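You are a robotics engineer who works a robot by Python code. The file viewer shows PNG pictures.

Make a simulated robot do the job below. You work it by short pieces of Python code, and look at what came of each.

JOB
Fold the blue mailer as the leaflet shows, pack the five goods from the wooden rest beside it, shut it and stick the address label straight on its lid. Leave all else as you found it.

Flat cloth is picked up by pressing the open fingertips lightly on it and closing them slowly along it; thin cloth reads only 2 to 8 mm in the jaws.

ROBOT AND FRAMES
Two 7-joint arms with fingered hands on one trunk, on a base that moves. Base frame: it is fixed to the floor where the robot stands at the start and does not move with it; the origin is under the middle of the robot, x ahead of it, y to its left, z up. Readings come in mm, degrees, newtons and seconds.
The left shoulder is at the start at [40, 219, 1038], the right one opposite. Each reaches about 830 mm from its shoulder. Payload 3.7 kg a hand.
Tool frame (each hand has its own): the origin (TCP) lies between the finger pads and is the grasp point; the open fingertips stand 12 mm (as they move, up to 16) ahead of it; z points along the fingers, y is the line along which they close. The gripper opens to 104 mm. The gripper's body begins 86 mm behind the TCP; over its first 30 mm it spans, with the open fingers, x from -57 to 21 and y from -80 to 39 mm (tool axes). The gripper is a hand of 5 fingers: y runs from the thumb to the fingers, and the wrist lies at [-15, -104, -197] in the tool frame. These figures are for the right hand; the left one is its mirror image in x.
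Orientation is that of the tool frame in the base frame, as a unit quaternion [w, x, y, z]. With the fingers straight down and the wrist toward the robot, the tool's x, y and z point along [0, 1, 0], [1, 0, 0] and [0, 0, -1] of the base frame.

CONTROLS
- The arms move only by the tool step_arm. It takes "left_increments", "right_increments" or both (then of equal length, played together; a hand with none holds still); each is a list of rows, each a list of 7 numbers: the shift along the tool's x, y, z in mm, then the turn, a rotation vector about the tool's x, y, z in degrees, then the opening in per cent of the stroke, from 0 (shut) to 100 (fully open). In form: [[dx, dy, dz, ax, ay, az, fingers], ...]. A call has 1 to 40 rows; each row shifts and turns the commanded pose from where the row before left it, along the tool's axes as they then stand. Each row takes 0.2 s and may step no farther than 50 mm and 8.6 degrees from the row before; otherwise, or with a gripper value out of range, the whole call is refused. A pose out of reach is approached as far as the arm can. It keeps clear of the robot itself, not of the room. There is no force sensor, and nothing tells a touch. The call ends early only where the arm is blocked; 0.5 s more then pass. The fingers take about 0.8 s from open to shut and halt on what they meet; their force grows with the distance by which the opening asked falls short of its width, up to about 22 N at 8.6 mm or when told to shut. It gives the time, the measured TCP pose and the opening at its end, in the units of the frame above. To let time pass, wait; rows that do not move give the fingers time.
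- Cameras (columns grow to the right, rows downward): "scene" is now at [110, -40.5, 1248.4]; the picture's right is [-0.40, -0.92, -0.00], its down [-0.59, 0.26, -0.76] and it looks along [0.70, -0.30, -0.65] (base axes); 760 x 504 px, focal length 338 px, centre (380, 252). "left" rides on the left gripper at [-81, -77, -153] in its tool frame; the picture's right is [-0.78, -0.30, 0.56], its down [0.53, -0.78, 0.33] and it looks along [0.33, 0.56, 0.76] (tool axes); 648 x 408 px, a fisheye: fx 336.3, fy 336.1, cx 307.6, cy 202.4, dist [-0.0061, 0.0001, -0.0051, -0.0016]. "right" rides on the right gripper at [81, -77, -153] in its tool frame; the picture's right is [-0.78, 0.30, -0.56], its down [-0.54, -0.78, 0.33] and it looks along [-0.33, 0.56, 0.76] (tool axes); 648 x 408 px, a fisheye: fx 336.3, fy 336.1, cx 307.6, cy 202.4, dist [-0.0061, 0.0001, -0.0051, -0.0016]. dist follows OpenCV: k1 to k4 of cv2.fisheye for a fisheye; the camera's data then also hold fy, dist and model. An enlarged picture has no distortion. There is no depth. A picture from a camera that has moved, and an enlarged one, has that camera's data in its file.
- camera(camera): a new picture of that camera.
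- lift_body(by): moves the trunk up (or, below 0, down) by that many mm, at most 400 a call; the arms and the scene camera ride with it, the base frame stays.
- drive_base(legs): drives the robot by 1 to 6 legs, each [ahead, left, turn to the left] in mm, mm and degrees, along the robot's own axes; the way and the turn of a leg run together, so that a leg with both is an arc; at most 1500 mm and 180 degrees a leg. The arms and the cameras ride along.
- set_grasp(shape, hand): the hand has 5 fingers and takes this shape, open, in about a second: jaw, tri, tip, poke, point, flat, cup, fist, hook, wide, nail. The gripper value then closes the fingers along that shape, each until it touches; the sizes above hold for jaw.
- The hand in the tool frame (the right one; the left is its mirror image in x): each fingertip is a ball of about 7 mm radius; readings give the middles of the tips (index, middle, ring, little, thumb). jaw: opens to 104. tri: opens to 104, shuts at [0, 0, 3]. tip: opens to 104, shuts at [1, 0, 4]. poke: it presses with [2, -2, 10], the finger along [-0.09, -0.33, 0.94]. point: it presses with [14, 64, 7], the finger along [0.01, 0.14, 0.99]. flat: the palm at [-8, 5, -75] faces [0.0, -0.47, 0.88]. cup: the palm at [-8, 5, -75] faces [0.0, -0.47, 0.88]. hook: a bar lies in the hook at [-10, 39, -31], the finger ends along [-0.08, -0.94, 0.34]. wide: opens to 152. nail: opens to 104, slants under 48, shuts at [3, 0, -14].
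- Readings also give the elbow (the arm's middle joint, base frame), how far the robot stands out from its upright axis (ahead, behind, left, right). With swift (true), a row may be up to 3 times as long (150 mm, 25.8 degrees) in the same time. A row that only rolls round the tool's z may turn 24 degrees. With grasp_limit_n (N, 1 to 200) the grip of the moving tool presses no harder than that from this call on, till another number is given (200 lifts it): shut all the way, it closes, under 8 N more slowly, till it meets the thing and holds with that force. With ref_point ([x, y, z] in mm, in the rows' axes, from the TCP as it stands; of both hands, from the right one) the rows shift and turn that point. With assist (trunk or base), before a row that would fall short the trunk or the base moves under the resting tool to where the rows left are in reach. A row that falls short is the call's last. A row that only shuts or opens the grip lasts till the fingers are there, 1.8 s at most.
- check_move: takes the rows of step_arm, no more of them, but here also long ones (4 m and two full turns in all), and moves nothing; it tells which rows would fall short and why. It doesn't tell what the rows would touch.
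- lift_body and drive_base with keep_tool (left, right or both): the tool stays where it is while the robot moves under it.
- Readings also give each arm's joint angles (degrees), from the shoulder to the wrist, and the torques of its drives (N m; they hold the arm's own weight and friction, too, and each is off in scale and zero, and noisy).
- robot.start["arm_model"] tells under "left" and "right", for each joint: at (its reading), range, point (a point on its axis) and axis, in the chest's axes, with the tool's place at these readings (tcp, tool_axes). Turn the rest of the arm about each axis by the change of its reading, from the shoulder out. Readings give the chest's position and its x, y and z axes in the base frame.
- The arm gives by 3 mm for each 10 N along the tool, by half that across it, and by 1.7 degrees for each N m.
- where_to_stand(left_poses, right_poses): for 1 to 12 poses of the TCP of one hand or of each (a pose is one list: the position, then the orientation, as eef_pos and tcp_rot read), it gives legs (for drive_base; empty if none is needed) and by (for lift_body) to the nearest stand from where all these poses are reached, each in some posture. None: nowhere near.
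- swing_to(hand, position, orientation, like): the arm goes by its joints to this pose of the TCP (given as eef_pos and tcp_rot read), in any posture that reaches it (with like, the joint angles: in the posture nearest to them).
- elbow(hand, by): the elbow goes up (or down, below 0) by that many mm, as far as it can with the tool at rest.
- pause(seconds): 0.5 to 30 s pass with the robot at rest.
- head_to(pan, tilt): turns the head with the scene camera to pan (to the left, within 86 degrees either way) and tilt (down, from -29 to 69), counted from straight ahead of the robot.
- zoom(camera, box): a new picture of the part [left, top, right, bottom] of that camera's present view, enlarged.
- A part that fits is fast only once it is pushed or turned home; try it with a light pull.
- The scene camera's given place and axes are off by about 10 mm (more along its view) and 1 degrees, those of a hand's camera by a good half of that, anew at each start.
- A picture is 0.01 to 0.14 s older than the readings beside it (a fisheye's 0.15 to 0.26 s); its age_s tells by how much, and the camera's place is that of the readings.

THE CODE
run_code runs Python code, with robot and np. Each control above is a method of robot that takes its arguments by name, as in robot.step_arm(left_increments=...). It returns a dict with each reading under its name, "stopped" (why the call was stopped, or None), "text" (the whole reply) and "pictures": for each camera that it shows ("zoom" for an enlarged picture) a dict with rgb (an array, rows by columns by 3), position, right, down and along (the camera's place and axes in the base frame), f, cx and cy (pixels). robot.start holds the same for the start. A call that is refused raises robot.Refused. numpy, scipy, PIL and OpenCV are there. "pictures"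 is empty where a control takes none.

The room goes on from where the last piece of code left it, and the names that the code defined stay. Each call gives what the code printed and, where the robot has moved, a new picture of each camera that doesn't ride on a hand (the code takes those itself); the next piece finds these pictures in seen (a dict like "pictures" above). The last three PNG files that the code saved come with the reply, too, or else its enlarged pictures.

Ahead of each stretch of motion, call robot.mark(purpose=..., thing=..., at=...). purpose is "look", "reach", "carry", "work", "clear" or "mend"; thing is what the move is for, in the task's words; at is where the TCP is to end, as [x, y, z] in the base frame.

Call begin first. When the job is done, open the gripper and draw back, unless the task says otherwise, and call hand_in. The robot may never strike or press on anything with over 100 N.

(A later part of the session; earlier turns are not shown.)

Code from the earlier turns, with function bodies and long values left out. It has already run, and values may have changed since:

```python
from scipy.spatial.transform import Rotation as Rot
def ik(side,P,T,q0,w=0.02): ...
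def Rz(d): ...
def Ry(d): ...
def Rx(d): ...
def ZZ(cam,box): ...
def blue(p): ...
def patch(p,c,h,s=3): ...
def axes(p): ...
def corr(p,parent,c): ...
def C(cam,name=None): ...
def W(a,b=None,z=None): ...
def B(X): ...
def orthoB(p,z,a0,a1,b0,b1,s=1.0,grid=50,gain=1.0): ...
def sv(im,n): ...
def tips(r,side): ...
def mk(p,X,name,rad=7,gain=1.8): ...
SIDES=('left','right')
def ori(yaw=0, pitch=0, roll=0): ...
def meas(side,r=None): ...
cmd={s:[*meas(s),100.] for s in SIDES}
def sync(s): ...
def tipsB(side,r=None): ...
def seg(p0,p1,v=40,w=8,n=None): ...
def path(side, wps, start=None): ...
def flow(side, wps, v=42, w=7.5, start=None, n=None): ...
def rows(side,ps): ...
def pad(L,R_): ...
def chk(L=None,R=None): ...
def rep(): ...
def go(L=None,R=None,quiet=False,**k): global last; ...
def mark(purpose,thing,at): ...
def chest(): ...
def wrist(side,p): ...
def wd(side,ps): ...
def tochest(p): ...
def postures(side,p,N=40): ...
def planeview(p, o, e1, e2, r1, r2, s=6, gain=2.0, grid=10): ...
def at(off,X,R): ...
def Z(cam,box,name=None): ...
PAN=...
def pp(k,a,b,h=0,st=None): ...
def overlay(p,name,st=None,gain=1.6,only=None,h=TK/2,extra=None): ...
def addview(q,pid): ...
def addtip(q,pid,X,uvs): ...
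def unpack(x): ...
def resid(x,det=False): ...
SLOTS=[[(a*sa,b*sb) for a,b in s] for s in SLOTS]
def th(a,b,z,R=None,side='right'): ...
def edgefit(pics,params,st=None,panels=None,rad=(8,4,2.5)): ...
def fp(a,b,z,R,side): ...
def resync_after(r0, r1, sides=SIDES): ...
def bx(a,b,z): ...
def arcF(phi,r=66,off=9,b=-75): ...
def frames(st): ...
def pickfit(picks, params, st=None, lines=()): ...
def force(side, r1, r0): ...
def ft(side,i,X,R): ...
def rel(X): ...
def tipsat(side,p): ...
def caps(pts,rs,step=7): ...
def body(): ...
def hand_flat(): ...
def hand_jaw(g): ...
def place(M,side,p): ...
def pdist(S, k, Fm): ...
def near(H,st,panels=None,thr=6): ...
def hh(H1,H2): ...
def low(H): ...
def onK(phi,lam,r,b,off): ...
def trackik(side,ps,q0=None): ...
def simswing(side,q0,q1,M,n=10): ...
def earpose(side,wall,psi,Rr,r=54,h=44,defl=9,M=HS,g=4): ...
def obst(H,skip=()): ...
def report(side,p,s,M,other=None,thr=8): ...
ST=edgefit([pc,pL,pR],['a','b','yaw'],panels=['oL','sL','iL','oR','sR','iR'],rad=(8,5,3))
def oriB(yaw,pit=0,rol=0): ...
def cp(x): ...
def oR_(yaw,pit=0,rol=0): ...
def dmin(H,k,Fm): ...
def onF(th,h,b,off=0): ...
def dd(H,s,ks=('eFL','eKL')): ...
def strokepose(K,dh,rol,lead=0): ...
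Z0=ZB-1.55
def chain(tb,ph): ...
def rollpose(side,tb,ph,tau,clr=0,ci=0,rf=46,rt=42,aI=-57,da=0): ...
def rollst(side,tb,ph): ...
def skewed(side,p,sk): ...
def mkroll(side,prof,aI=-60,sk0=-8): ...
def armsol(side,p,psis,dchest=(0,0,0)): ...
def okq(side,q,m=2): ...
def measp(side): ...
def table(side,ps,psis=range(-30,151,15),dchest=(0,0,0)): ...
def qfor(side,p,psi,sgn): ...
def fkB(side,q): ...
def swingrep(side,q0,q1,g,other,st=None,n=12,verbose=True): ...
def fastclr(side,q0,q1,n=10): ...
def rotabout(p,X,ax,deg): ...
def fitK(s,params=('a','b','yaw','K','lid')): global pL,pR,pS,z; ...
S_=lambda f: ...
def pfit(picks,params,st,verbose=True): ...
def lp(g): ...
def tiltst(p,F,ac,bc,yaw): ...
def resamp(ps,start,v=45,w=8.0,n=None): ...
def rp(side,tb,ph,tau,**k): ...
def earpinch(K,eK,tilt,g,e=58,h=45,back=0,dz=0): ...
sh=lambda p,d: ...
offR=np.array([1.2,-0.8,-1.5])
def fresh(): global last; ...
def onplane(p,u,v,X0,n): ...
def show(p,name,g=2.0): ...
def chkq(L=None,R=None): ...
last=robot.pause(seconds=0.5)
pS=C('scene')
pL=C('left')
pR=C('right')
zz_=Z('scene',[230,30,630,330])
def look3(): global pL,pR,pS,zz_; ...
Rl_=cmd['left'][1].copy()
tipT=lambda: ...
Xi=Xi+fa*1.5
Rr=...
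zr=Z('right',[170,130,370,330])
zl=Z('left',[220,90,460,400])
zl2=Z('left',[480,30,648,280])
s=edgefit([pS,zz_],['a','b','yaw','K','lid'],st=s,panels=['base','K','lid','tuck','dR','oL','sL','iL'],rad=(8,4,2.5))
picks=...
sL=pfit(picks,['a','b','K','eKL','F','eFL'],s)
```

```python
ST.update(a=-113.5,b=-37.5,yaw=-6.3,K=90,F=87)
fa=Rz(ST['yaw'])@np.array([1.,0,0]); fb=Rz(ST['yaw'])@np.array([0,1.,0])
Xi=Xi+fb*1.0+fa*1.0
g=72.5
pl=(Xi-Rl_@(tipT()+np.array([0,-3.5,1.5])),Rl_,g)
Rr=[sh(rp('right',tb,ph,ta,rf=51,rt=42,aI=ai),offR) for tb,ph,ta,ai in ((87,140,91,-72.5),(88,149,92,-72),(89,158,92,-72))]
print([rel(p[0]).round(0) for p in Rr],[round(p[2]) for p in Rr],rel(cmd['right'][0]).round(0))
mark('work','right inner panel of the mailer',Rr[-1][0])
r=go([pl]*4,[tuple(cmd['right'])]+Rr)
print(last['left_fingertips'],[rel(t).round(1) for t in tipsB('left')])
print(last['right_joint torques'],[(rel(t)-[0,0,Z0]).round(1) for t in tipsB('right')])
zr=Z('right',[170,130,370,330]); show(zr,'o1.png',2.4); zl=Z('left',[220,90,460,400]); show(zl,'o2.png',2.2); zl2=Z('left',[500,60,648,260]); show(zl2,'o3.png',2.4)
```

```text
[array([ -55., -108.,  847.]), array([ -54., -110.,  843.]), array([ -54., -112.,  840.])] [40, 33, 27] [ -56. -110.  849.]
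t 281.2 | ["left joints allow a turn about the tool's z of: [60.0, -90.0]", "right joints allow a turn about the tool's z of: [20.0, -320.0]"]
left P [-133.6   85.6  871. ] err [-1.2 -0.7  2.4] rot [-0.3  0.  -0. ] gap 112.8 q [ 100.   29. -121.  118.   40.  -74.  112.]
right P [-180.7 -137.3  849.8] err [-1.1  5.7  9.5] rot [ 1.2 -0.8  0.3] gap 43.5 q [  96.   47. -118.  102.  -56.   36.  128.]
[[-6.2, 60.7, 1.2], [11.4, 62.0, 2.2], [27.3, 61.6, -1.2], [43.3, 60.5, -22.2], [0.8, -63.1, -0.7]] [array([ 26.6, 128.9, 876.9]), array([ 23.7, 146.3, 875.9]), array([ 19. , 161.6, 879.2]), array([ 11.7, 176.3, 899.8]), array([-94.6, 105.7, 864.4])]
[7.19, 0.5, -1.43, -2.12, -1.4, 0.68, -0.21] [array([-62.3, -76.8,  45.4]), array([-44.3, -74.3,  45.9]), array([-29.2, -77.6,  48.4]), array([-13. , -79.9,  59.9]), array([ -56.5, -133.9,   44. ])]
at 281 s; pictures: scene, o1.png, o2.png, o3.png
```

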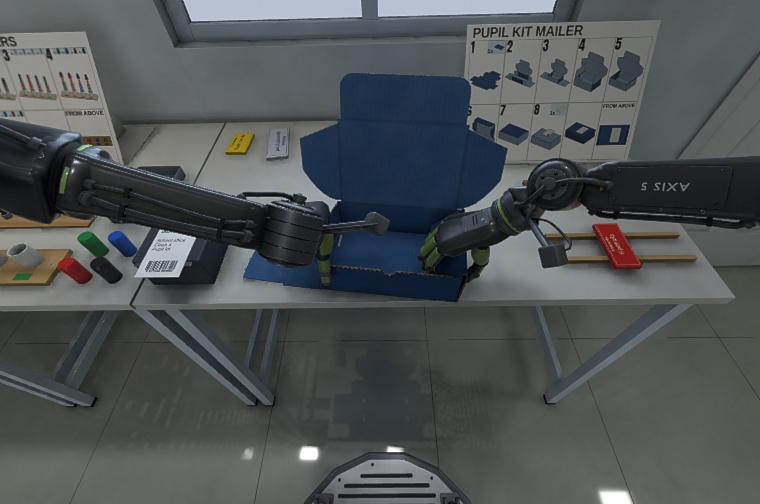

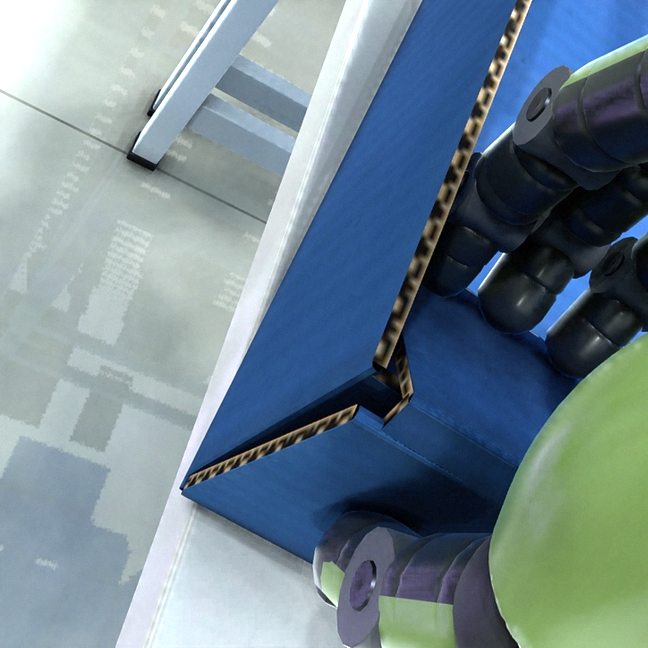

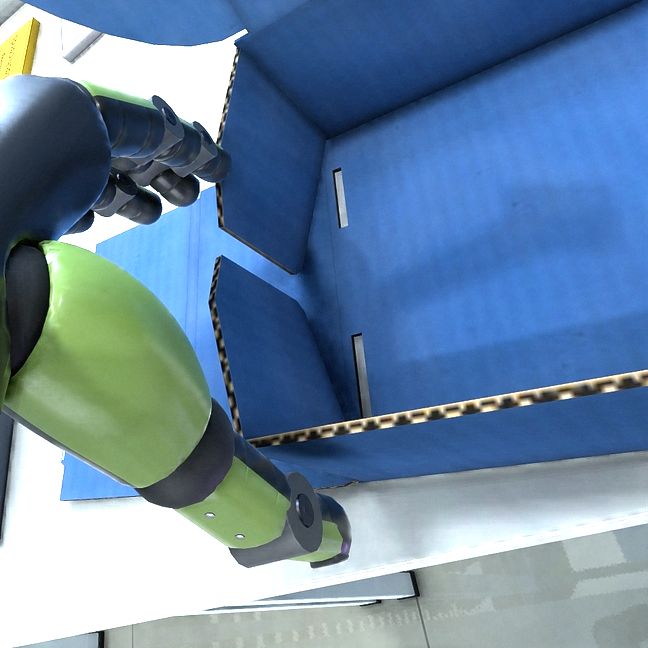

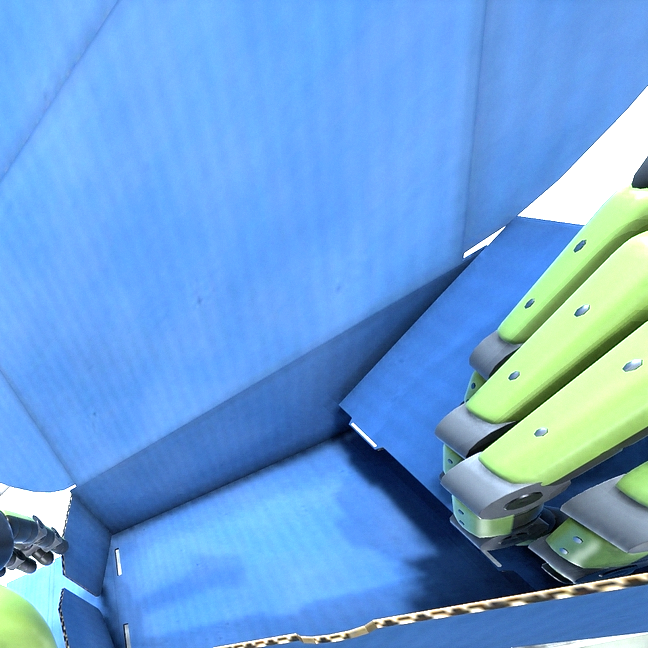

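```python
mark('mend','back wall of the mailer',cmd['left'][0])
Xc=onF(90,70,105)
pc=(cmd['left'][0].copy(),cmd['left'][1],g)
p1=rotabout(pc,Xc,fb,-4.5)
yv=p1[1][:,1]; zv=p1[1][:,2]
p2=(p1[0]+yv*5+zv*2.5,p1[1],80); p3=(p1[0]+yv*10.5+zv*6,p1[1],88)
Rb=[(Rr[1][0],Rr[1][1],41),(Rr[0][0]*0.5+Rr[1][0]*0.5,Rr[1][1],41)]
r=go([p1,p2,p3],Rb)
print(last['left_fingertips'],last['right_joint torques'])
look3(); s=dict(ST); s.update(K=81,F=88,oR=88,sR=45,iR=90)
s=edgefit([pS,zz_],['a','b','yaw','K','lid'],st=s,panels=['base','K','lid','tuck','dR','oL','sL','iL'],rad=(8,4,2.5))
zl=Z('left',[220,90,460,400]); show(zl,'o2.png',2.2); zr=Z('right',[170,130,370,330]); show(zr,'o1.png',2.4)
```

```text
t 282.3 | ["left joints allow a turn about the tool's z of: [70.0, -90.0]", "right joints allow a turn about the tool's z of: [20.0, -320.0]"]
left P [-120.4   86.4  871.2] err [ 0.5 -1.4  2.7] rot [-0.2  0.2 -0.1] gap 132.3 q [ 100.   29. -122.  118.   34.  -74.  116.]
right P [-179.3 -137.7  850.5] err [0.3 2.3 5.4] rot [ 0.3 -0.4  0.1] gap 45.4 q [  90.   51. -113.  101.  -51.   36.  119.]
[[-6.0, 73.0, -5.7], [11.1, 74.5, -5.3], [27.5, 74.6, -8.8], [42.4, 70.2, -28.5], [0.8, -74.3, -6.5]] [10.39, -0.12, 2.56, -0.66, -0.17, -0.07, -0.09]
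{'a': -109.1, 'b': -38.5, 'yaw': -7.4, 'K': 84.8, 'lid': -7.3} [93, 98] res 0.51
at 282 s; pictures: scene, o2.png, o1.png
```

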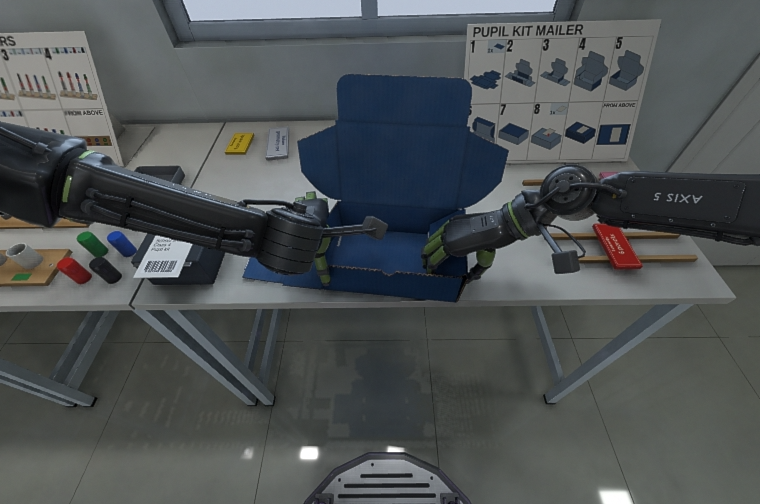

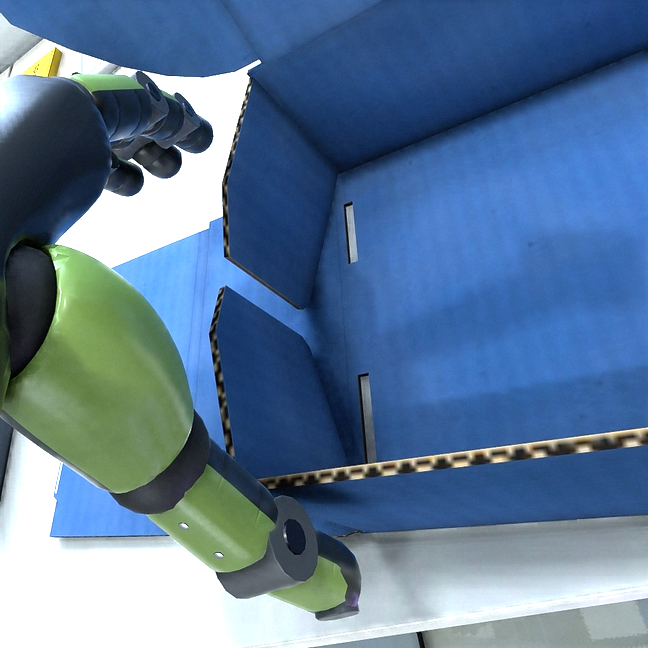

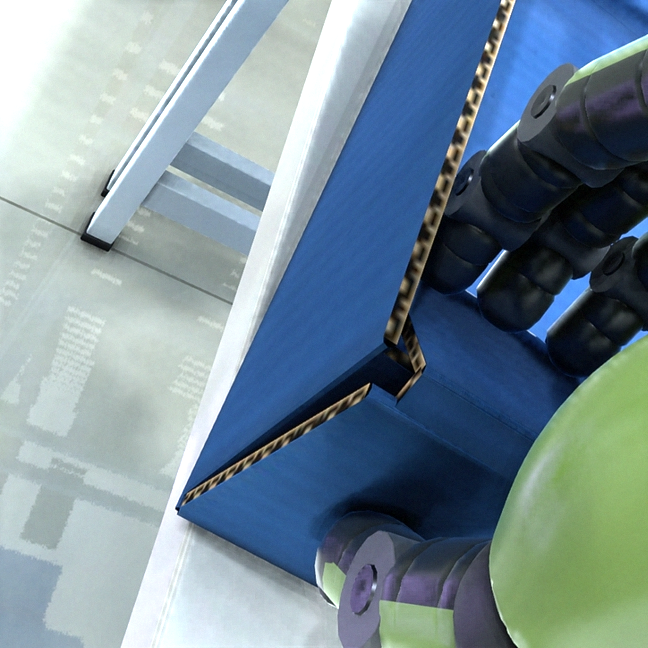

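```python
za=Z('right',[272,218,318,264]); show(za,'o1.png',2.6)
zb=Z('left',[585,105,645,165]); show(zb,'o2.png',2.6)
zc=Z('scene',[440,195,490,230]); show(zc,'o3.png',2.6)
```

```text
at 282 s; pictures: o1.png, o2.png, o3.png
```

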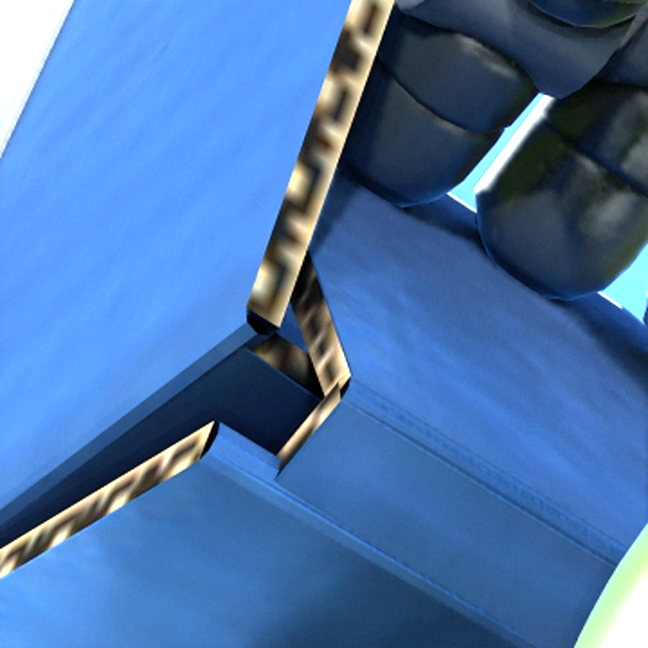

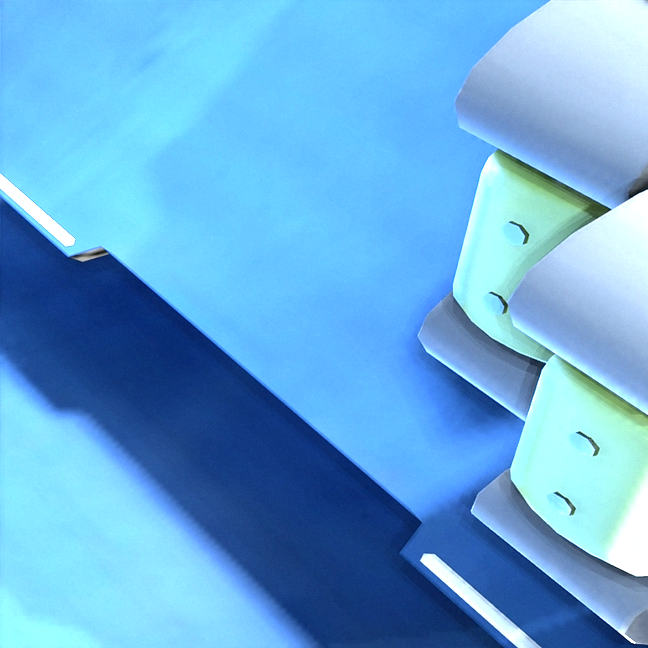

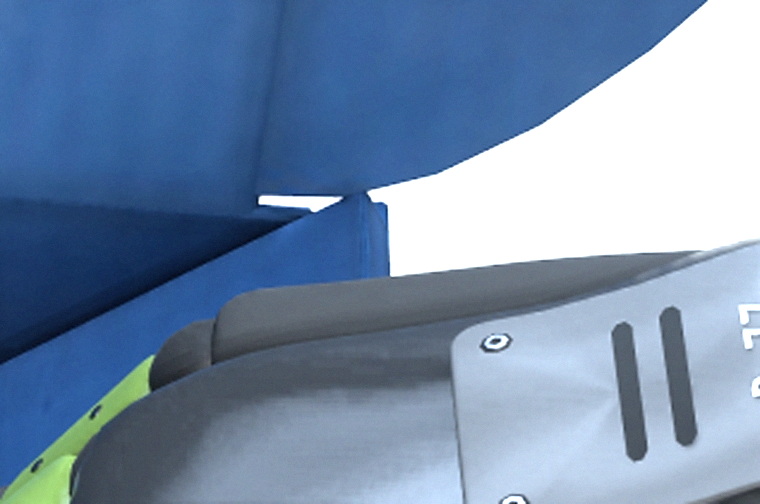

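```python
import inspect
look3()
show(pR,'r.png',1.6); show(pL,'l.png',1.6); show(zz_,'z.png',1.4)
```

```text
at 282 s; pictures: r.png, l.png, z.png
```

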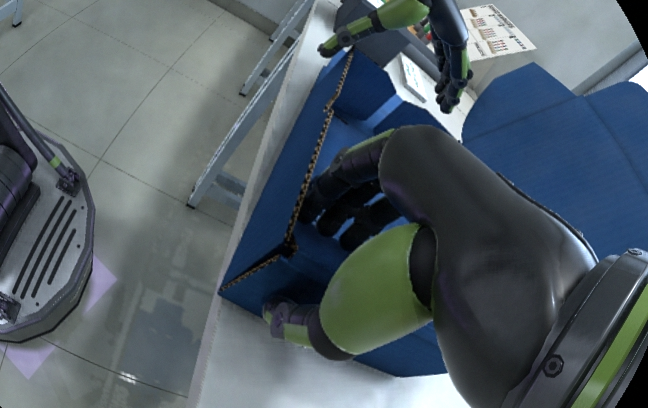

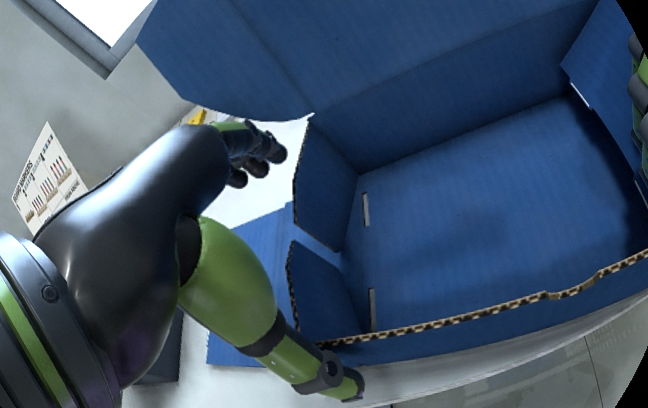

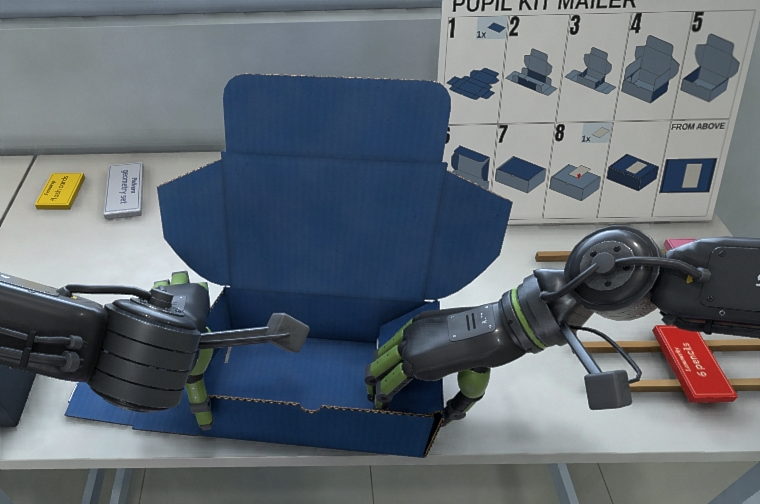

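```python
ST.update({k:float(v) for k,v in s.items()})
for k in PAN: print(k,PAN[k][0],PAN[k][1],PAN[k][2],np.round(PAN[k][3],1).tolist())
print(SLOTS)
for sd in SIDES:
    print(sd,np.array([rel(x)-[0,0,Z0] for x in tipsB(sd)]).round(1).tolist())
rep()
overlay(zz_,'z.png',ST,1.4)
p1=Z('right',[200,190,380,340]); overlay(p1,'r.png',ST,2.0,only=['F','oR','sR','iR','eFR'])
show(p1,'r2.png',2.2)
```

```text
base None None None [[-79.2, 123.2], [79.2, 123.2], [79.2, -123.2], [-79.2, -123.2]]
F base (-79.16999999999999, 0.0) (-1, 0) [[-79.2, 119.9], [-157.3, 120.4], [-157.3, 10.6], [-152.2, 9.2], [-148.5, 5.3], [-147.2, 0.0], [-148.5, -5.3], [-152.2, -9.2], [-157.3, -10.6], [-157.3, -120.4], [-79.2, -119.9]]
K base (79.16999999999999, 0.0) (1, 0) [[79.2, 119.9], [156.3, 119.9], [156.3, -119.9], [79.2, -119.9]]
lid K (156.30999999999997, 0.0) (1, 0) [[156.3, 111.8], [310.5, 111.8], [310.5, -111.8], [156.3, -111.8]]
tuck lid (310.5, 0) (1, 0) [[310.5, 106.8], [361.4, 106.8], [375.6, 100.7], [381.8, 87.0], [381.8, -87.0], [375.6, -100.7], [361.4, -106.8], [310.5, -106.8]]
eFL F (0.0, 119.922) (0, 1) [[-82.2, 119.9], [-82.2, 191.3], [-85.3, 194.9], [-139.6, 194.9], [-151.7, 170.0], [-155.3, 119.9]]
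eKL K (0.0, 119.922) (0, 1) [[82.2, 119.9], [82.2, 191.3], [85.3, 194.9], [139.6, 194.9], [151.7, 170.0], [154.3, 119.9]]
oL base (0.0, 123.16040000000001) (0, 1) [[-80.5, 123.2], [-80.5, 202.0], [80.5, 202.0], [80.5, 123.2]]
sL oL (0.0, 201.99519999999998) (0, 1) [[-76.4, 202.0], [-76.4, 208.5], [76.4, 208.5], [76.4, 202.0]]
iL sL (0.0, 208.472) (0, 1) [[-76.4, 208.5], [-73.6, 284.7], [-56.8, 284.7], [-55.8, 288.4], [-27.4, 288.4], [-26.4, 284.7], [26.4, 284.7], [27.4, 288.4], [55.8, 288.4], [56.8, 284.7], [73.6, 284.7], [76.4, 208.5]]
dL lid (0.0, 111.82600000000001) (0, 1) [[157.8, 111.8], [160.4, 124.5], [170.5, 140.7], [190.8, 158.9], [225.0, 180.1], [280.5, 180.1], [303.4, 111.8]]
eFR F (0.0, -119.922) (0, -1) [[-82.2, -119.9], [-82.2, -191.3], [-85.3, -194.9], [-139.6, -194.9], [-151.7, -170.0], [-155.3, -119.9]]
eKR K (0.0, -119.922) (0, -1) [[82.2, -119.9], [82.2, -191.3], [85.3, -194.9], [139.6, -194.9], [151.7, -170.0], [154.3, -119.9]]
oR base (0.0, -123.16040000000001) (0, -1) [[-80.5, -123.2], [-80.5, -202.0], [80.5, -202.0], [80.5, -123.2]]
sR oR (0.0, -201.99519999999998) (0, -1) [[-76.4, -202.0], [-76.4, -208.5], [76.4, -208.5], [76.4, -202.0]]
iR sR (0.0, -208.472) (0, -1) [[-76.4, -208.5], [-73.6, -284.7], [-56.8, -284.7], [-55.8, -288.4], [-27.4, -288.4], [-26.4, -284.7], [26.4, -284.7], [27.4, -288.4], [55.8, -288.4], [56.8, -284.7], [73.6, -284.7], [76.4, -208.5]]
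dR lid (0.0, -111.82600000000001) (0, -1) [[157.8, -111.8], [160.4, -124.5], [170.5, -140.7], [190.8, -158.9], [225.0, -180.1], [280.5, -180.1], [303.4, -111.8]]
[[(25.374999999999996, 114.356), (58.159499999999994, 114.356), (58.159499999999994, 119.416), (25.374999999999996, 119.416)], [(-58.159499999999994, 114.356), (-25.374999999999996, 114.356), (-25.374999999999996, 119.416), (-58.159499999999994, 119.416)], [(25.374999999999996, -114.356), (58.159499999999994, -114.356), (58.159499999999994, -119.416), (25.374999999999996, -119.416)], [(-58.159499999999994, -114.356), (-25.374999999999996, -114.356), (-25.374999999999996, -119.416), (-58.159499999999994, -119.416)]]
left [[42.3, 135.4, 88.4], [39.3, 152.3, 87.8], [34.5, 168.1, 90.9], [22.8, 180.8, 109.1], [-99.2, 103.7, 61.4]]
right [[-63.2, -76.3, 49.0], [-46.6, -73.7, 48.7], [-29.8, -77.1, 51.9], [-14.3, -81.5, 63.1], [-57.0, -134.3, 41.8]]
left P [-120.4   86.4  871.2] err [ 0.5 -1.4  2.7] rot [-0.2  0.2 -0.1] gap 132.3 q [ 100.   29. -122.  118.   34.  -74.  116.]
right P [-179.3 -137.7  850.5] err [0.3 2.3 5.4] rot [ 0.3 -0.4  0.1] gap 45.4 q [  90.   51. -113.  101.  -51.   36.  119.]
at 282 s; pictures: z.png, r.png, r2.png
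```

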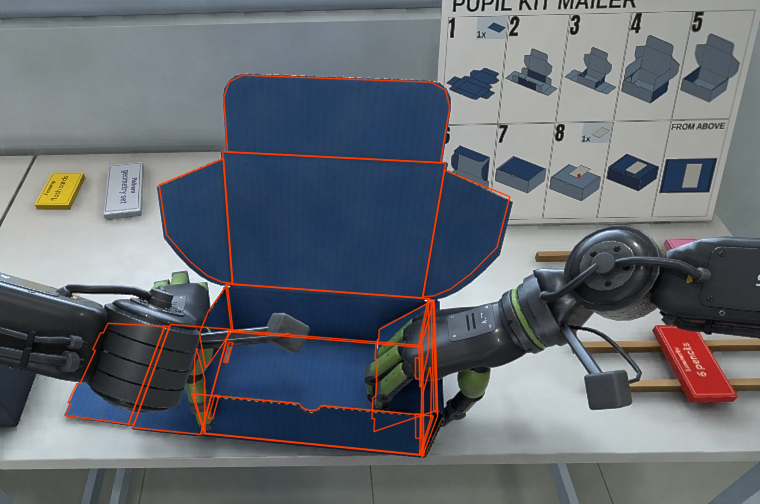

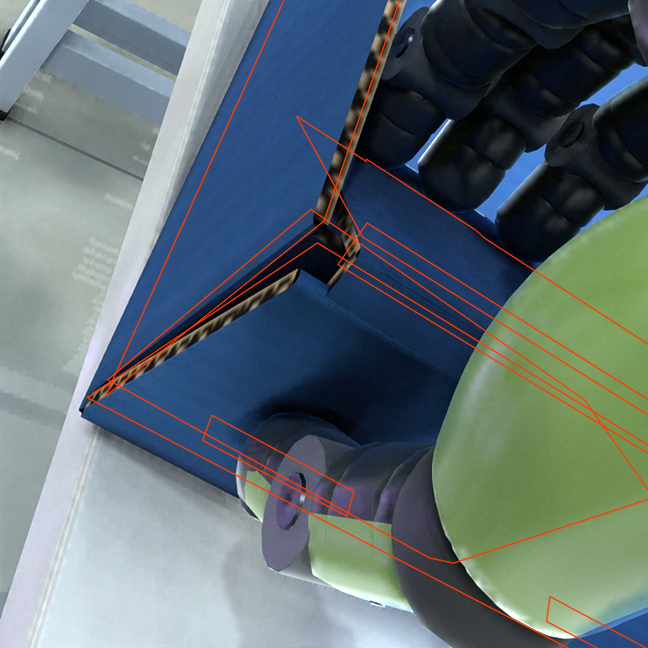

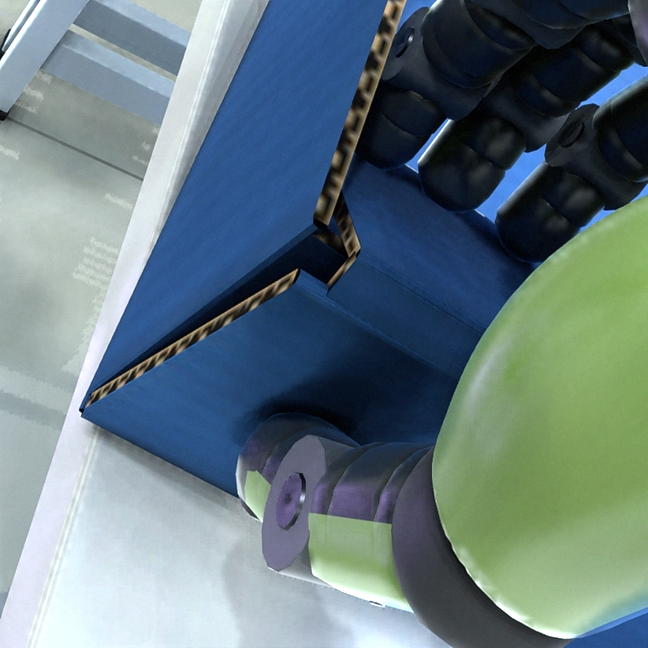

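```python
def tipsof(side,p):
    sg=-1 if side=='right' else 1
    P,R,g=p
    I=P+R@np.array([-6*sg,7.5+0.515*g,3.5]); T=P+R@np.array([0,-8-0.52*g,2.5])
    return rel(I)-[0,0,Z0],rel(T)-[0,0,Z0]
def ITpose(side,I,T,aI,tau=90):
    sg=-1 if side=='right' else 1
    I=np.array(I,float);T=np.array(T,float)
    t=np.radians(tau); off=6*np.cos(t)+np.sin(t)
    d=I-T; Ld=np.linalg.norm(d); sep=np.sqrt(max(Ld**2-off**2,1))
    be=np.arctan2(d[1],d[0])-np.arctan2(off,sep)
    v=lambda q: np.array([0,sg*q[0],q[1]])
    y=v([np.cos(be),np.sin(be)]); n=v([-np.sin(be),np.cos(be)])
    zz=np.cos(t)*np.array([1.,0,0])+np.sin(t)*n
    R=Rz(ST['yaw'])@np.column_stack([np.cross(y,zz),y,zz])
    g=(sep-15.5)/1.035
    PI=bx(aI,sg*I[0],Z0+I[1])
    return (PI-R@np.array([-6*sg,7.5+0.515*g,3.5]),R,float(np.clip(g,0,100)))
print(tipsof('right',cmd['right']),cmd['right'][2]); print(Rz(-ST['yaw'])@cmd['right'][1])
print(np.array(last['right_fingertips']))
P1=ITpose('right',(76,47),(138,64),-62); P2=ITpose('right',(72,45),(130,64),-62)
for p in (P1,P2): print(p[2],tipsof('right',p),wd('right',p) if 'wd' in globals() else None, np.degrees(Rot.from_matrix(p[1]@cmd['right'][1].T).as_rotvec()))
Rr=resamp([P1],cmd['right'],v=10,w=7)+resamp([P2],P1,n=2)
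print(chkq(R=Rr))
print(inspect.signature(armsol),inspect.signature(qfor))
print(robot.start['arm_model']['right'].keys() if isinstance(robot.start['arm_model']['right'],dict) else robot.start['arm_model']['right'])
```

```text
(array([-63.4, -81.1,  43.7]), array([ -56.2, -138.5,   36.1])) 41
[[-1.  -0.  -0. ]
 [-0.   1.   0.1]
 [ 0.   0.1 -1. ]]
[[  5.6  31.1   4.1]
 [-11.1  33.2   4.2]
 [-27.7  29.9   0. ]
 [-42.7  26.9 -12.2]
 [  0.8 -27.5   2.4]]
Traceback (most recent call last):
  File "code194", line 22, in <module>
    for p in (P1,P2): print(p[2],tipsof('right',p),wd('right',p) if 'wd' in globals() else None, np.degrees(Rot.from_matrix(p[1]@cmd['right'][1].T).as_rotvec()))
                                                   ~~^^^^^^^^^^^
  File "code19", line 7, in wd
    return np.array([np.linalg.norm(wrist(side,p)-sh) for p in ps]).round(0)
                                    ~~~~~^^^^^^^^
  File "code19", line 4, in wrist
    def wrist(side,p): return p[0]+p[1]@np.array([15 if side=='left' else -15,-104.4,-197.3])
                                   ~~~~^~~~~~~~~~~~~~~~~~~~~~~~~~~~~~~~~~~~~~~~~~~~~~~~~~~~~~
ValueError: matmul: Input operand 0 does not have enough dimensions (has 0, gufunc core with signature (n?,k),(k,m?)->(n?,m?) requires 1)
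at 282 s; pictures: none, as the robot has not moved
```

```python
for p in (P1,P2): print(p[2],tipsof('right',p),wd('right',[p]), np.degrees(Rot.from_matrix(p[1]@cmd['right'][1].T).as_rotvec()))
Rr=resamp([P1],cmd['right'],v=10,w=7)+resamp([P2],P1,n=2)
print(len(Rr),chkq(R=Rr))
```

```text
47.131048038601726 (array([-62., -76.,  47.]), array([ -56., -138.,   64.])) [413.] [-22.8   0.7  -1. ]
43.98510648267578 (array([-62., -72.,  45.]), array([ -56., -130.,   64.])) [417.] [-25.5   1.   -1. ]
6 check 6 : every row is in reach
at 282 s; pictures: scene
```

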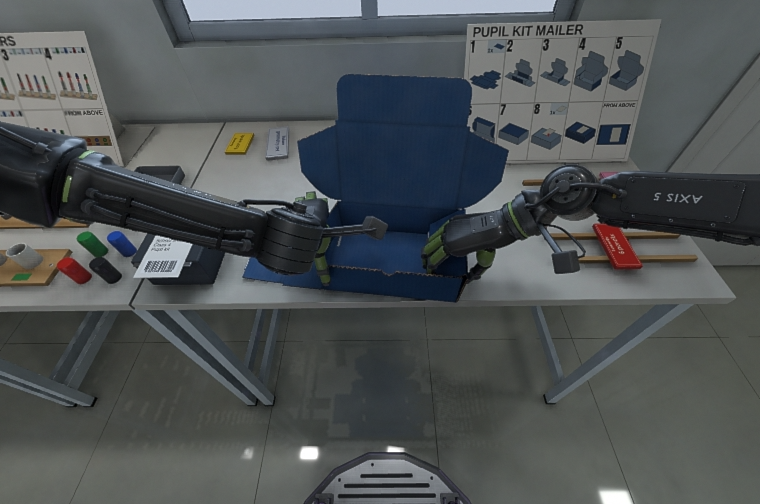

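```python
st_=dict(ST); st_.update(oR=90,sR=48,iR=92,F=89,K=87,eFR=90,eKR=90)
for p in (P1,P2):
    H=place(hand_jaw(p[2]),'right',p)
    print(near(H,st_,['oR','sR','iR','F','K','lid','dR'],thr=5))
    print('thumb',np.array([rel(x[:3])-[0,0,Z0] for x in H['thumb'][:14:2]]).round(0).tolist(),H['thumb'][:14:2,3].round(1))
```

```text
[(-0.1, 'iR', 'middle', [-45, -264], 'out'), (0.1, 'iR', 'index', [-62, -263], 'out'), (3.6, 'iR', 'ring', [-29, -262], 'out'), (4.5, 'oR', 'thumb', [-56, -202], 'out'), (4.5, 'sR', 'thumb', [-56, -202], 'out')]
thumb [[-56.0, -138.0, 64.0], [-56.0, -138.0, 81.0], [-56.0, -138.0, 90.0], [-57.0, -136.0, 107.0], [-57.0, -134.0, 124.0], [-57.0, -132.0, 131.0], [-57.0, -126.0, 146.0]] [ 8.   9.   9.5 10.8 12.  13.  15. ]
[(-3.7, 'oR', 'thumb', [-56, -202], 'out'), (-3.7, 'sR', 'thumb', [-56, -202], 'out'), (0.7, 'iR', 'thumb', [-56, -208], 'in'), (1.7, 'iR', 'middle', [-45, -268], 'out'), (1.9, 'iR', 'index', [-62, -268], 'out')]
thumb [[-56.0, -130.0, 64.0], [-56.0, -129.0, 81.0], [-56.0, -129.0, 90.0], [-57.0, -127.0, 107.0], [-57.0, -124.0, 125.0], [-57.0, -121.0, 131.0], [-57.0, -116.0, 145.0]] [ 8.   9.   9.5 10.8 12.  13.  15. ]
at 282 s; pictures: none, as the robot has not moved
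```

```python
P1=ITpose('right',(77,46),(138,61),-62); P2=ITpose('right',(73,45),(131,61),-62)
Rr=resamp([P1],cmd['right'],v=10,w=7)+resamp([P2],P1,n=2)
mark('work','right side wall of the mailer',P2[0])
go(R=Rr)
for sd in SIDES: print(sd,np.array([rel(x)-[0,0,Z0] for x in tipsB(sd)]).round(1).tolist())
look3(); p1=Z('right',[180,170,380,340]); show(p1,'r2.png',2.2); show(pL,'l.png',1.6); overlay(zz_,'z.png',ST,1.4)
```

```text
t 284.0 | ["right joints allow a turn about the tool's z of: [10.0, -330.0]"]
left P [-120.    86.4  871.1] err [ 0.9 -1.4  2.6] rot [-0.2  0.2 -0.1] gap 133.1 q [ 100.   29. -122.  118.   34.  -74.  116.]
right P [-178.2 -128.5  861. ] err [-0.5  2.8  2.9] rot [ 0.8 -0.2 -0.2] gap 47.8 q [ 108.   34. -128.  103.  -68.   39.  151.]
left [[42.7, 135.5, 88.3], [39.7, 152.4, 87.7], [34.9, 168.2, 90.8], [23.6, 182.4, 110.6], [-99.0, 103.2, 61.6]]
right [[-62.7, -66.3, 47.3], [-45.7, -64.1, 46.2], [-29.6, -71.2, 52.4], [-14.4, -66.3, 63.7], [-57.2, -128.1, 62.8]]
at 284 s; pictures: scene, r2.png, l.png, z.png
```

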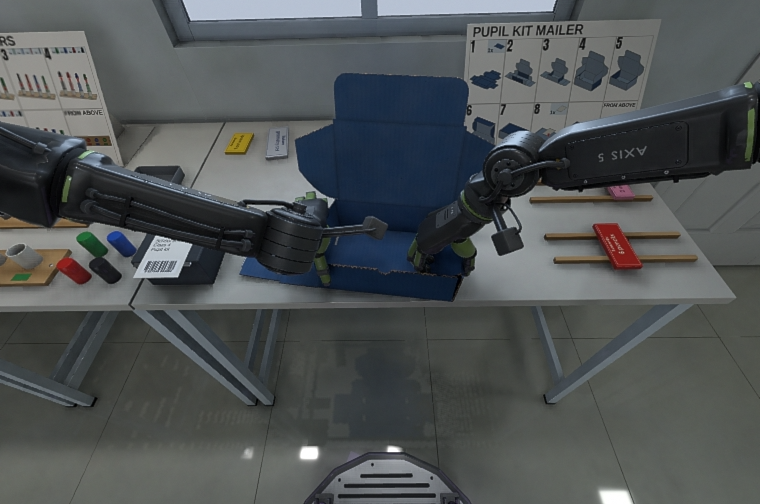

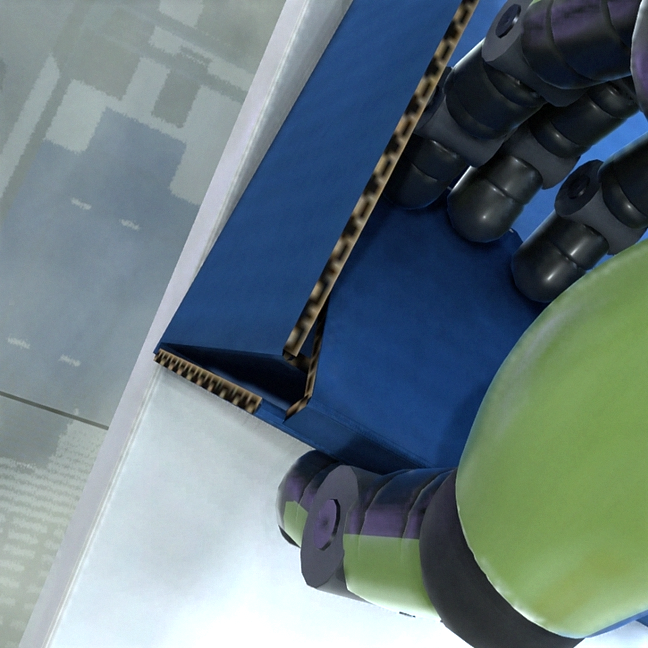

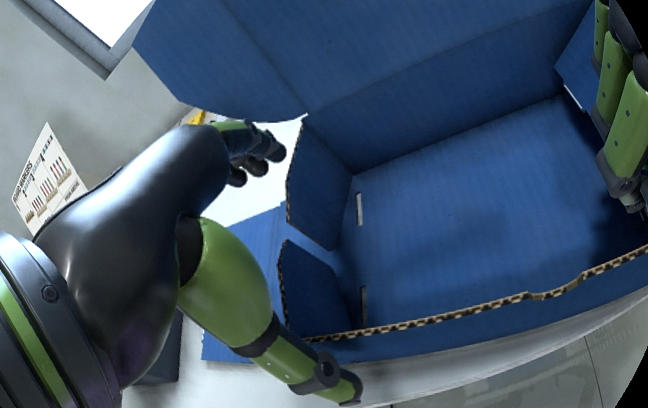

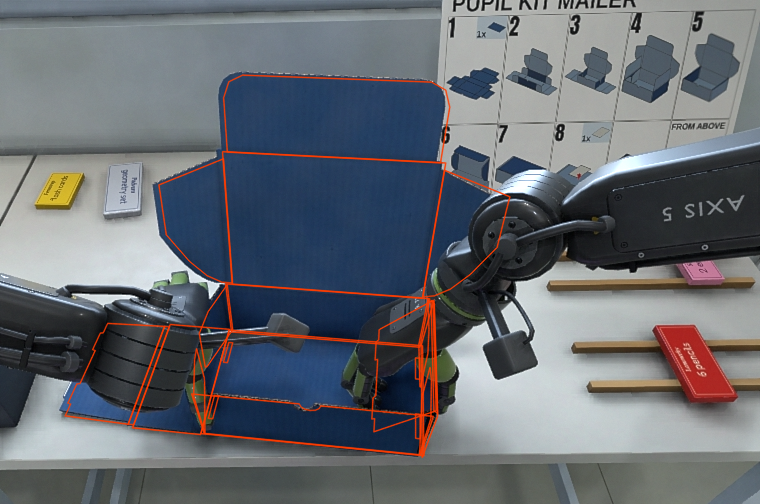

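```python
p2=Z('right',[215,255,295,315]); show(p2,'r3.png',2.4)
s=edgefit([zz_,pL],['a','b','yaw','K','lid'],ST,panels=['K','lid','tuck','dL','oL','iL','sL'])
```

```text
{'a': -101.8, 'b': -34.9, 'yaw': -6.6, 'K': 91.6, 'lid': -16.0} [104, 44] res 0.67
at 284 s; pictures: r3.png
```

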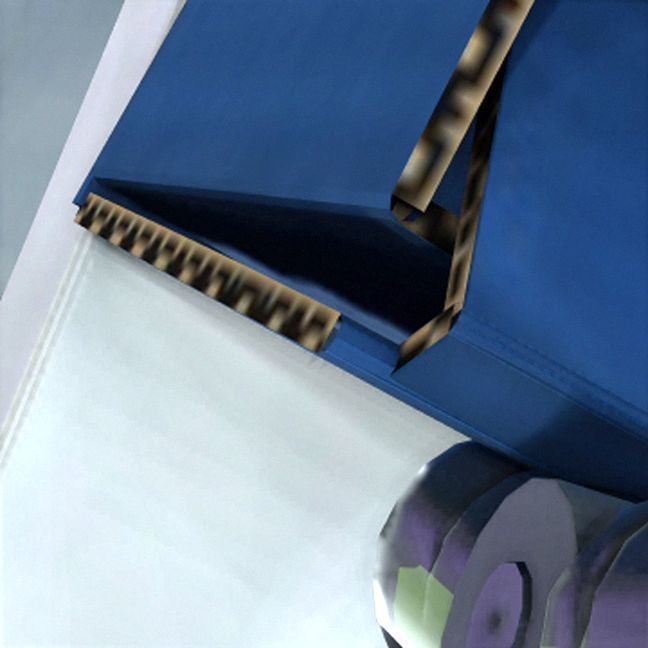

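```python
q1=Z('left',[220,95,430,360]); show(q1,'l1.png',2.2)
q2=Z('left',[480,0,648,300]); show(q2,'l2.png',2.6)
print(q1['rgb'].shape,q2['rgb'].shape)
st_=dict(ST); st_.update(a=-107,b=-34,yaw=-6.6,K=87,lid=-10)
overlay(q1,'l3.png',st_,2.2)
```

```text
(648, 648, 3) (648, 648, 3)
at 284 s; pictures: l1.png, l2.png, l3.png
```

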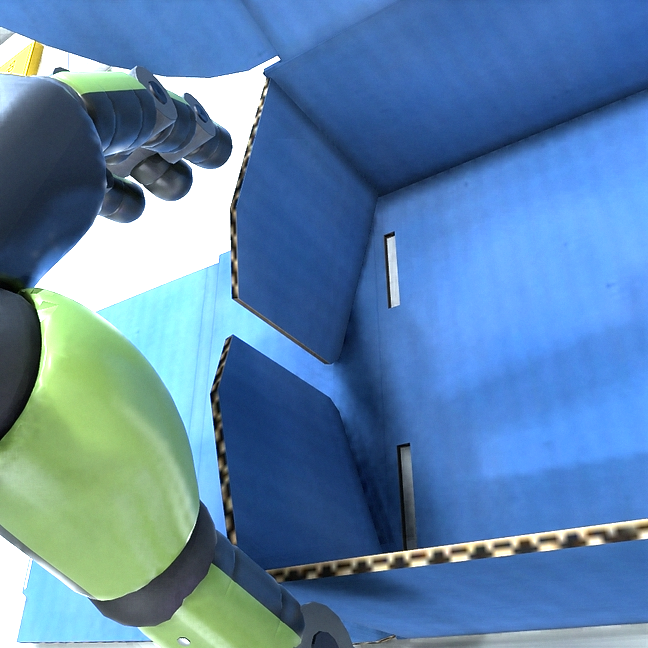

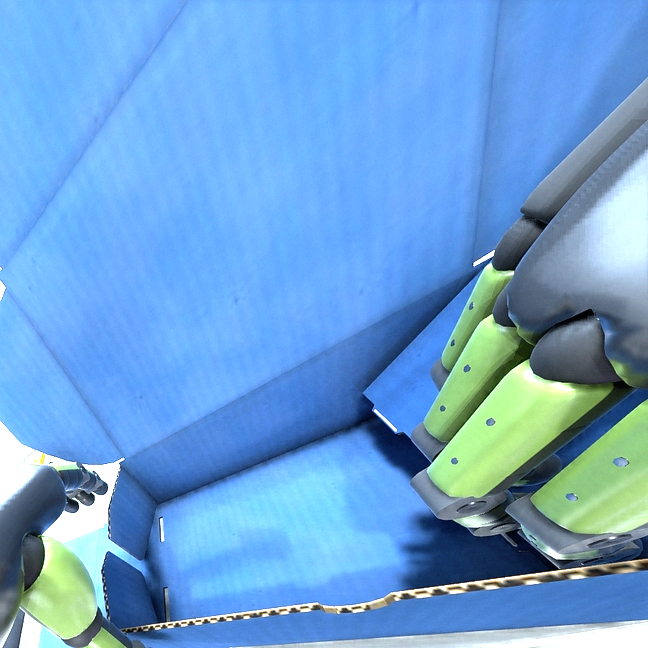

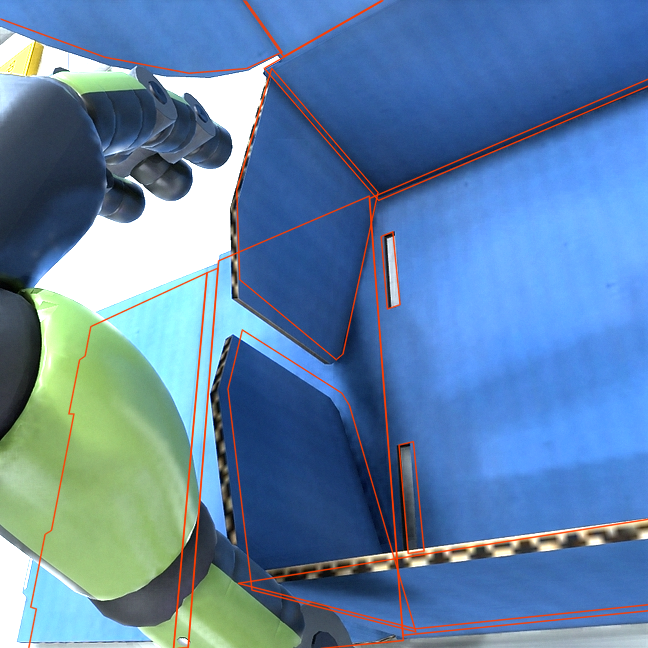

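```python
picks=[(q1,'base',58.2,114.4,395.5,232),(q1,'base',25.4,114.4,399.5,307),(q1,'base',25.4,119.4,388,308),(q1,'base',-25.4,114.4,411,443),(q1,'base',-25.4,119.4,397,445),
(q1,'oL',80.5,202,219.5,254),
(q1,'eKL',154.3,119.9,267,76),(q1,'eKL',151.7,170,233,208),(q1,'eKL',139.6,194.9,235.5,298),(q1,'eKL',85.3,194.9,331,363),
(q1,'eFL',-139.6,194.9,230,337),(q1,'eFL',-151.7,170,214,393),(q1,'eFL',-85.3,194.9,332,399),
(q2,'F',-157.3,10.6,320,605),(q2,'F',-157.3,-10.6,393,596),(q2,'lid',156.3,-111.8,474,266),(q2,'lid',156.3,111.8,124,457),(q2,'iR',73.6,-284.7,363,393)]
st_.update(oR=85,sR=45,iR=88)
s=pfit(picks,['a','b','yaw','K','F','eKL','eFL','iR'],st_)
overlay(q1,'l3.png',s,2.2)
p_r=[(p1,'F',-157.3,-120.4,290,356),(p1,'oR',-80.5,-202,260,406),(p1,'oR',-80.5,-123.2,158,356),(p1,'sR',-76.4,-202,288,413),(p1,'sR',-76.4,-208.5,308,398)]
s2=pfit(p_r,['a','b','F','oR','sR'],s)
```

```text
{'a': -110.1, 'b': -33.4, 'yaw': -8.3, 'K': 90.9, 'F': 89.7, 'eKL': 73.2, 'eFL': 73.6, 'iR': 89.3} [ 1. -0.  1. -1.  1.  0.  0. -0.  0.  0.  2.  1.  2. -0.  0. -0. -0. -0. -0.  0.  0. -1.  0. -1. -1.  0. -0.  0. -1.  1. -1.  6.  3.  3.  0. -1.]
{'a': -104.4, 'b': -32.8, 'F': 89.2, 'oR': 86.4, 'sR': 36.1} [-0.  0.  1. -0. -1. -1. -0.  1.  1.  0.]
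at 284 s; pictures: l3.png
```

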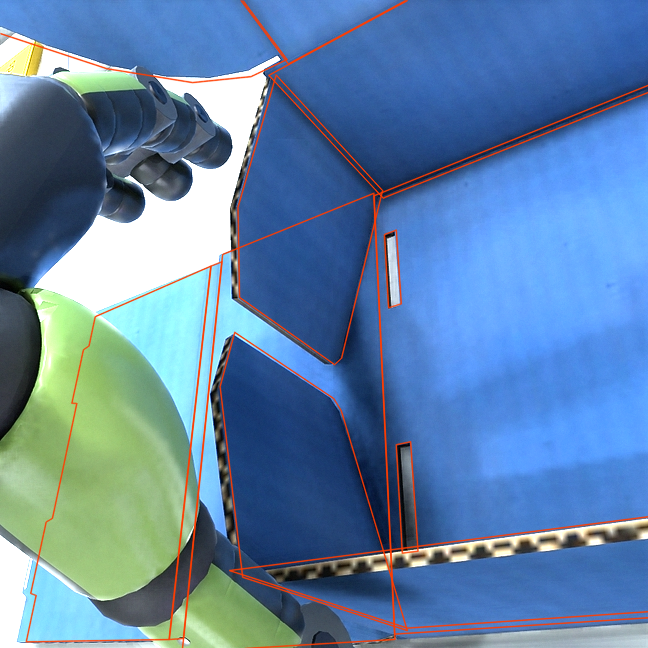

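```python
ST.update(a=-108.5,b=-33.3,yaw=-7.7,K=90.5,F=89.5,lid=-14,eKL=73.2,eFL=73.6,oR=86.4,sR=38,iR=90,eFR=87,eKR=87)
print('L axes',(Rz(-ST['yaw'])@cmd['left'][1]).round(2), rel(cmd['left'][0])-[0,0,Z0])
print(onF(90,55,55)[0] if isinstance(onF(90,55,55),(list,tuple)) else onF(90,55,55))
for sd in SIDES: print(sd,np.array([rel(x)-[0,0,Z0] for x in tipsB(sd)]).round(1).tolist())
```

```text
L axes [[-0.3  0.9  0.2]
 [ 1.   0.3  0. ]
 [-0.   0.2 -1. ]] [-28.6 118.3  66.2]
[-179.6   31.8  857.2]
left [[42.1, 130.5, 88.3], [39.1, 147.4, 87.7], [34.2, 163.1, 90.8], [22.8, 177.3, 110.6], [-99.4, 97.5, 61.6]]
right [[-62.3, -71.8, 47.3], [-45.3, -69.5, 46.2], [-29.2, -76.6, 52.4], [-14.0, -71.6, 63.7], [-56.5, -133.6, 62.8]]
at 284 s; pictures: none, as the robot has not moved
```

```python
def relP(a,b,h,st=None):
    st=st or ST; return Rz(st['yaw'])@np.array([a,b,0.])+np.array([st['a'],st['b'],Z0+h])
sL=dict(ST); sL.update(a=-110.1,b=-33.4,yaw=-8.3)
Rp=ori(sL['yaw'],4,0)
W1=(relP(-54,68,78,sL),ori(sL['yaw']+8,8,0),50)
W2=(relP(-79,52,60,sL),Rp,10)
Ll=flow('left',[W1,W2],v=24,w=6)
Ll+= [(W2[0]+[0,0,-1],Rp,0)]
print(len(Ll),chkq(L=Ll))
HR=place(hand_jaw(cmd['right'][2]),'right',cmd['right'])
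for p in Ll:
    H=place(hand_jaw(p[2]*1.46),'left',p)
    print(rel(p[0]).round(0),round(p[2]),near(H,sL,['F','eFL','eKL','K','lid','dL','iR'],thr=4),hh(H,HR))
```

```text
5 check 5 : every row is in reach
[-37.  94. 878.] 73 [] (73, 'cam', 'palm')
[-49.  75. 880.] 57 [] (60, 'cam', 'cam')
[-63.  62. 877.] 36 [] (56, 'cam', 'cam')
[-80.  53. 862.] 10 [] (61, 'cam', 'cam')
[-80.  53. 861.] 0 [(-2.4, 'F', 'thumb', [-135, 52], 'out'), (-0.7, 'F', 'index', [-135, 46], 'in'), (-0.6, 'F', 'middle', [-135, 63], 'in'), (0.1, 'F', 'ring', [-139, 80], 'in'), (0.4, 'F', 'little', [-151, 95], 'in')] (61, 'cam', 'cam')
at 284 s; pictures: scene
```

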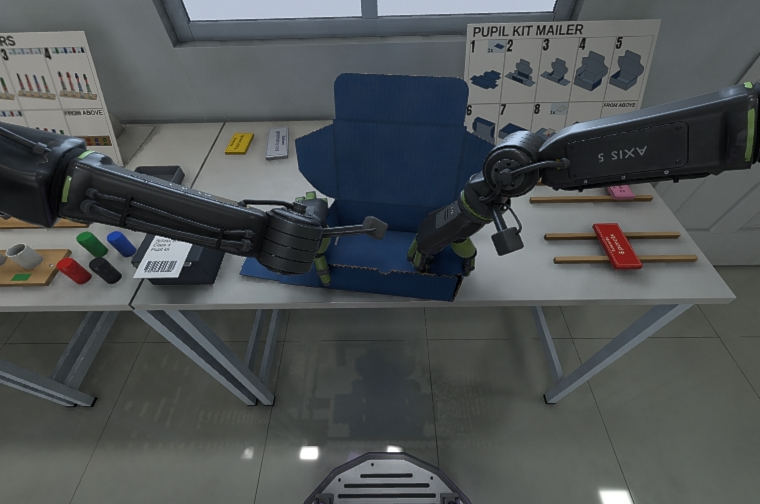

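```python
Ll=flow('left',[W1,W2],v=24,w=6)
for p,g in zip(Ll,[82,64,44,16]): p[2]=g
Ll+=[(W2[0],Rp,0)]
mark('reach','front wall of the mailer (hold the box still)',W2[0])
go(L=Ll)
go(L=[(W2[0]+[0,0,-4],Rp,0)])
for sd in SIDES: print(sd,np.array([rel(x)-[0,0,Z0] for x in tipsB(sd)]).round(1).tolist())
look3(); p1=Z('right',[180,170,380,340]); show(p1,'r2.png',2.2); show(pL,'l.png',1.6); overlay(zz_,'z.png',ST,1.4)
```

```text
t 288.1 | ["left joints allow a turn about the tool's z of: [60.0, -90.0]"]
left P [-181.2   28.7  865.4] err [-0.5 -0.7  3.1] rot [-0.2  0.1 -0.1] gap 0.1 q [ 101.   25. -122.  123.   39.  -68.  108.]
right P [-179.6 -127.4  860.5] err [-1.9  4.   2.4] rot [ 0.7 -0.2  0. ] gap 47.0 q [ 109.   33. -129.  103.  -66.   38.  150.]
t 288.7 | ["left joints allow a turn about the tool's z of: [60.0, -90.0]"]
left P [-179.6   27.5  864.5] err [ 1.1 -1.9  6.2] rot [-0.3 -0.2  0. ] gap 0.1 q [ 101.   25. -122.  123.   38.  -68.  108.]
right P [-179.7 -127.3  860.6] err [-2.   4.   2.5] rot [ 0.7 -0.3  0. ] gap 47.0 q [ 109.   33. -129.  103.  -66.   38.  150.]
left [[-75.8, 44.3, 58.2], [-75.6, 61.4, 60.0], [-75.9, 77.5, 62.2], [-73.3, 92.5, 75.4], [-87.2, 50.5, 58.9]]
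right [[-65.1, -72.4, 46.4], [-47.1, -70.5, 46.3], [-31.0, -75.5, 52.0], [-15.9, -70.4, 63.3], [-58.1, -132.6, 62.5]]
at 289 s; pictures: scene, r2.png, l.png, z.png
```

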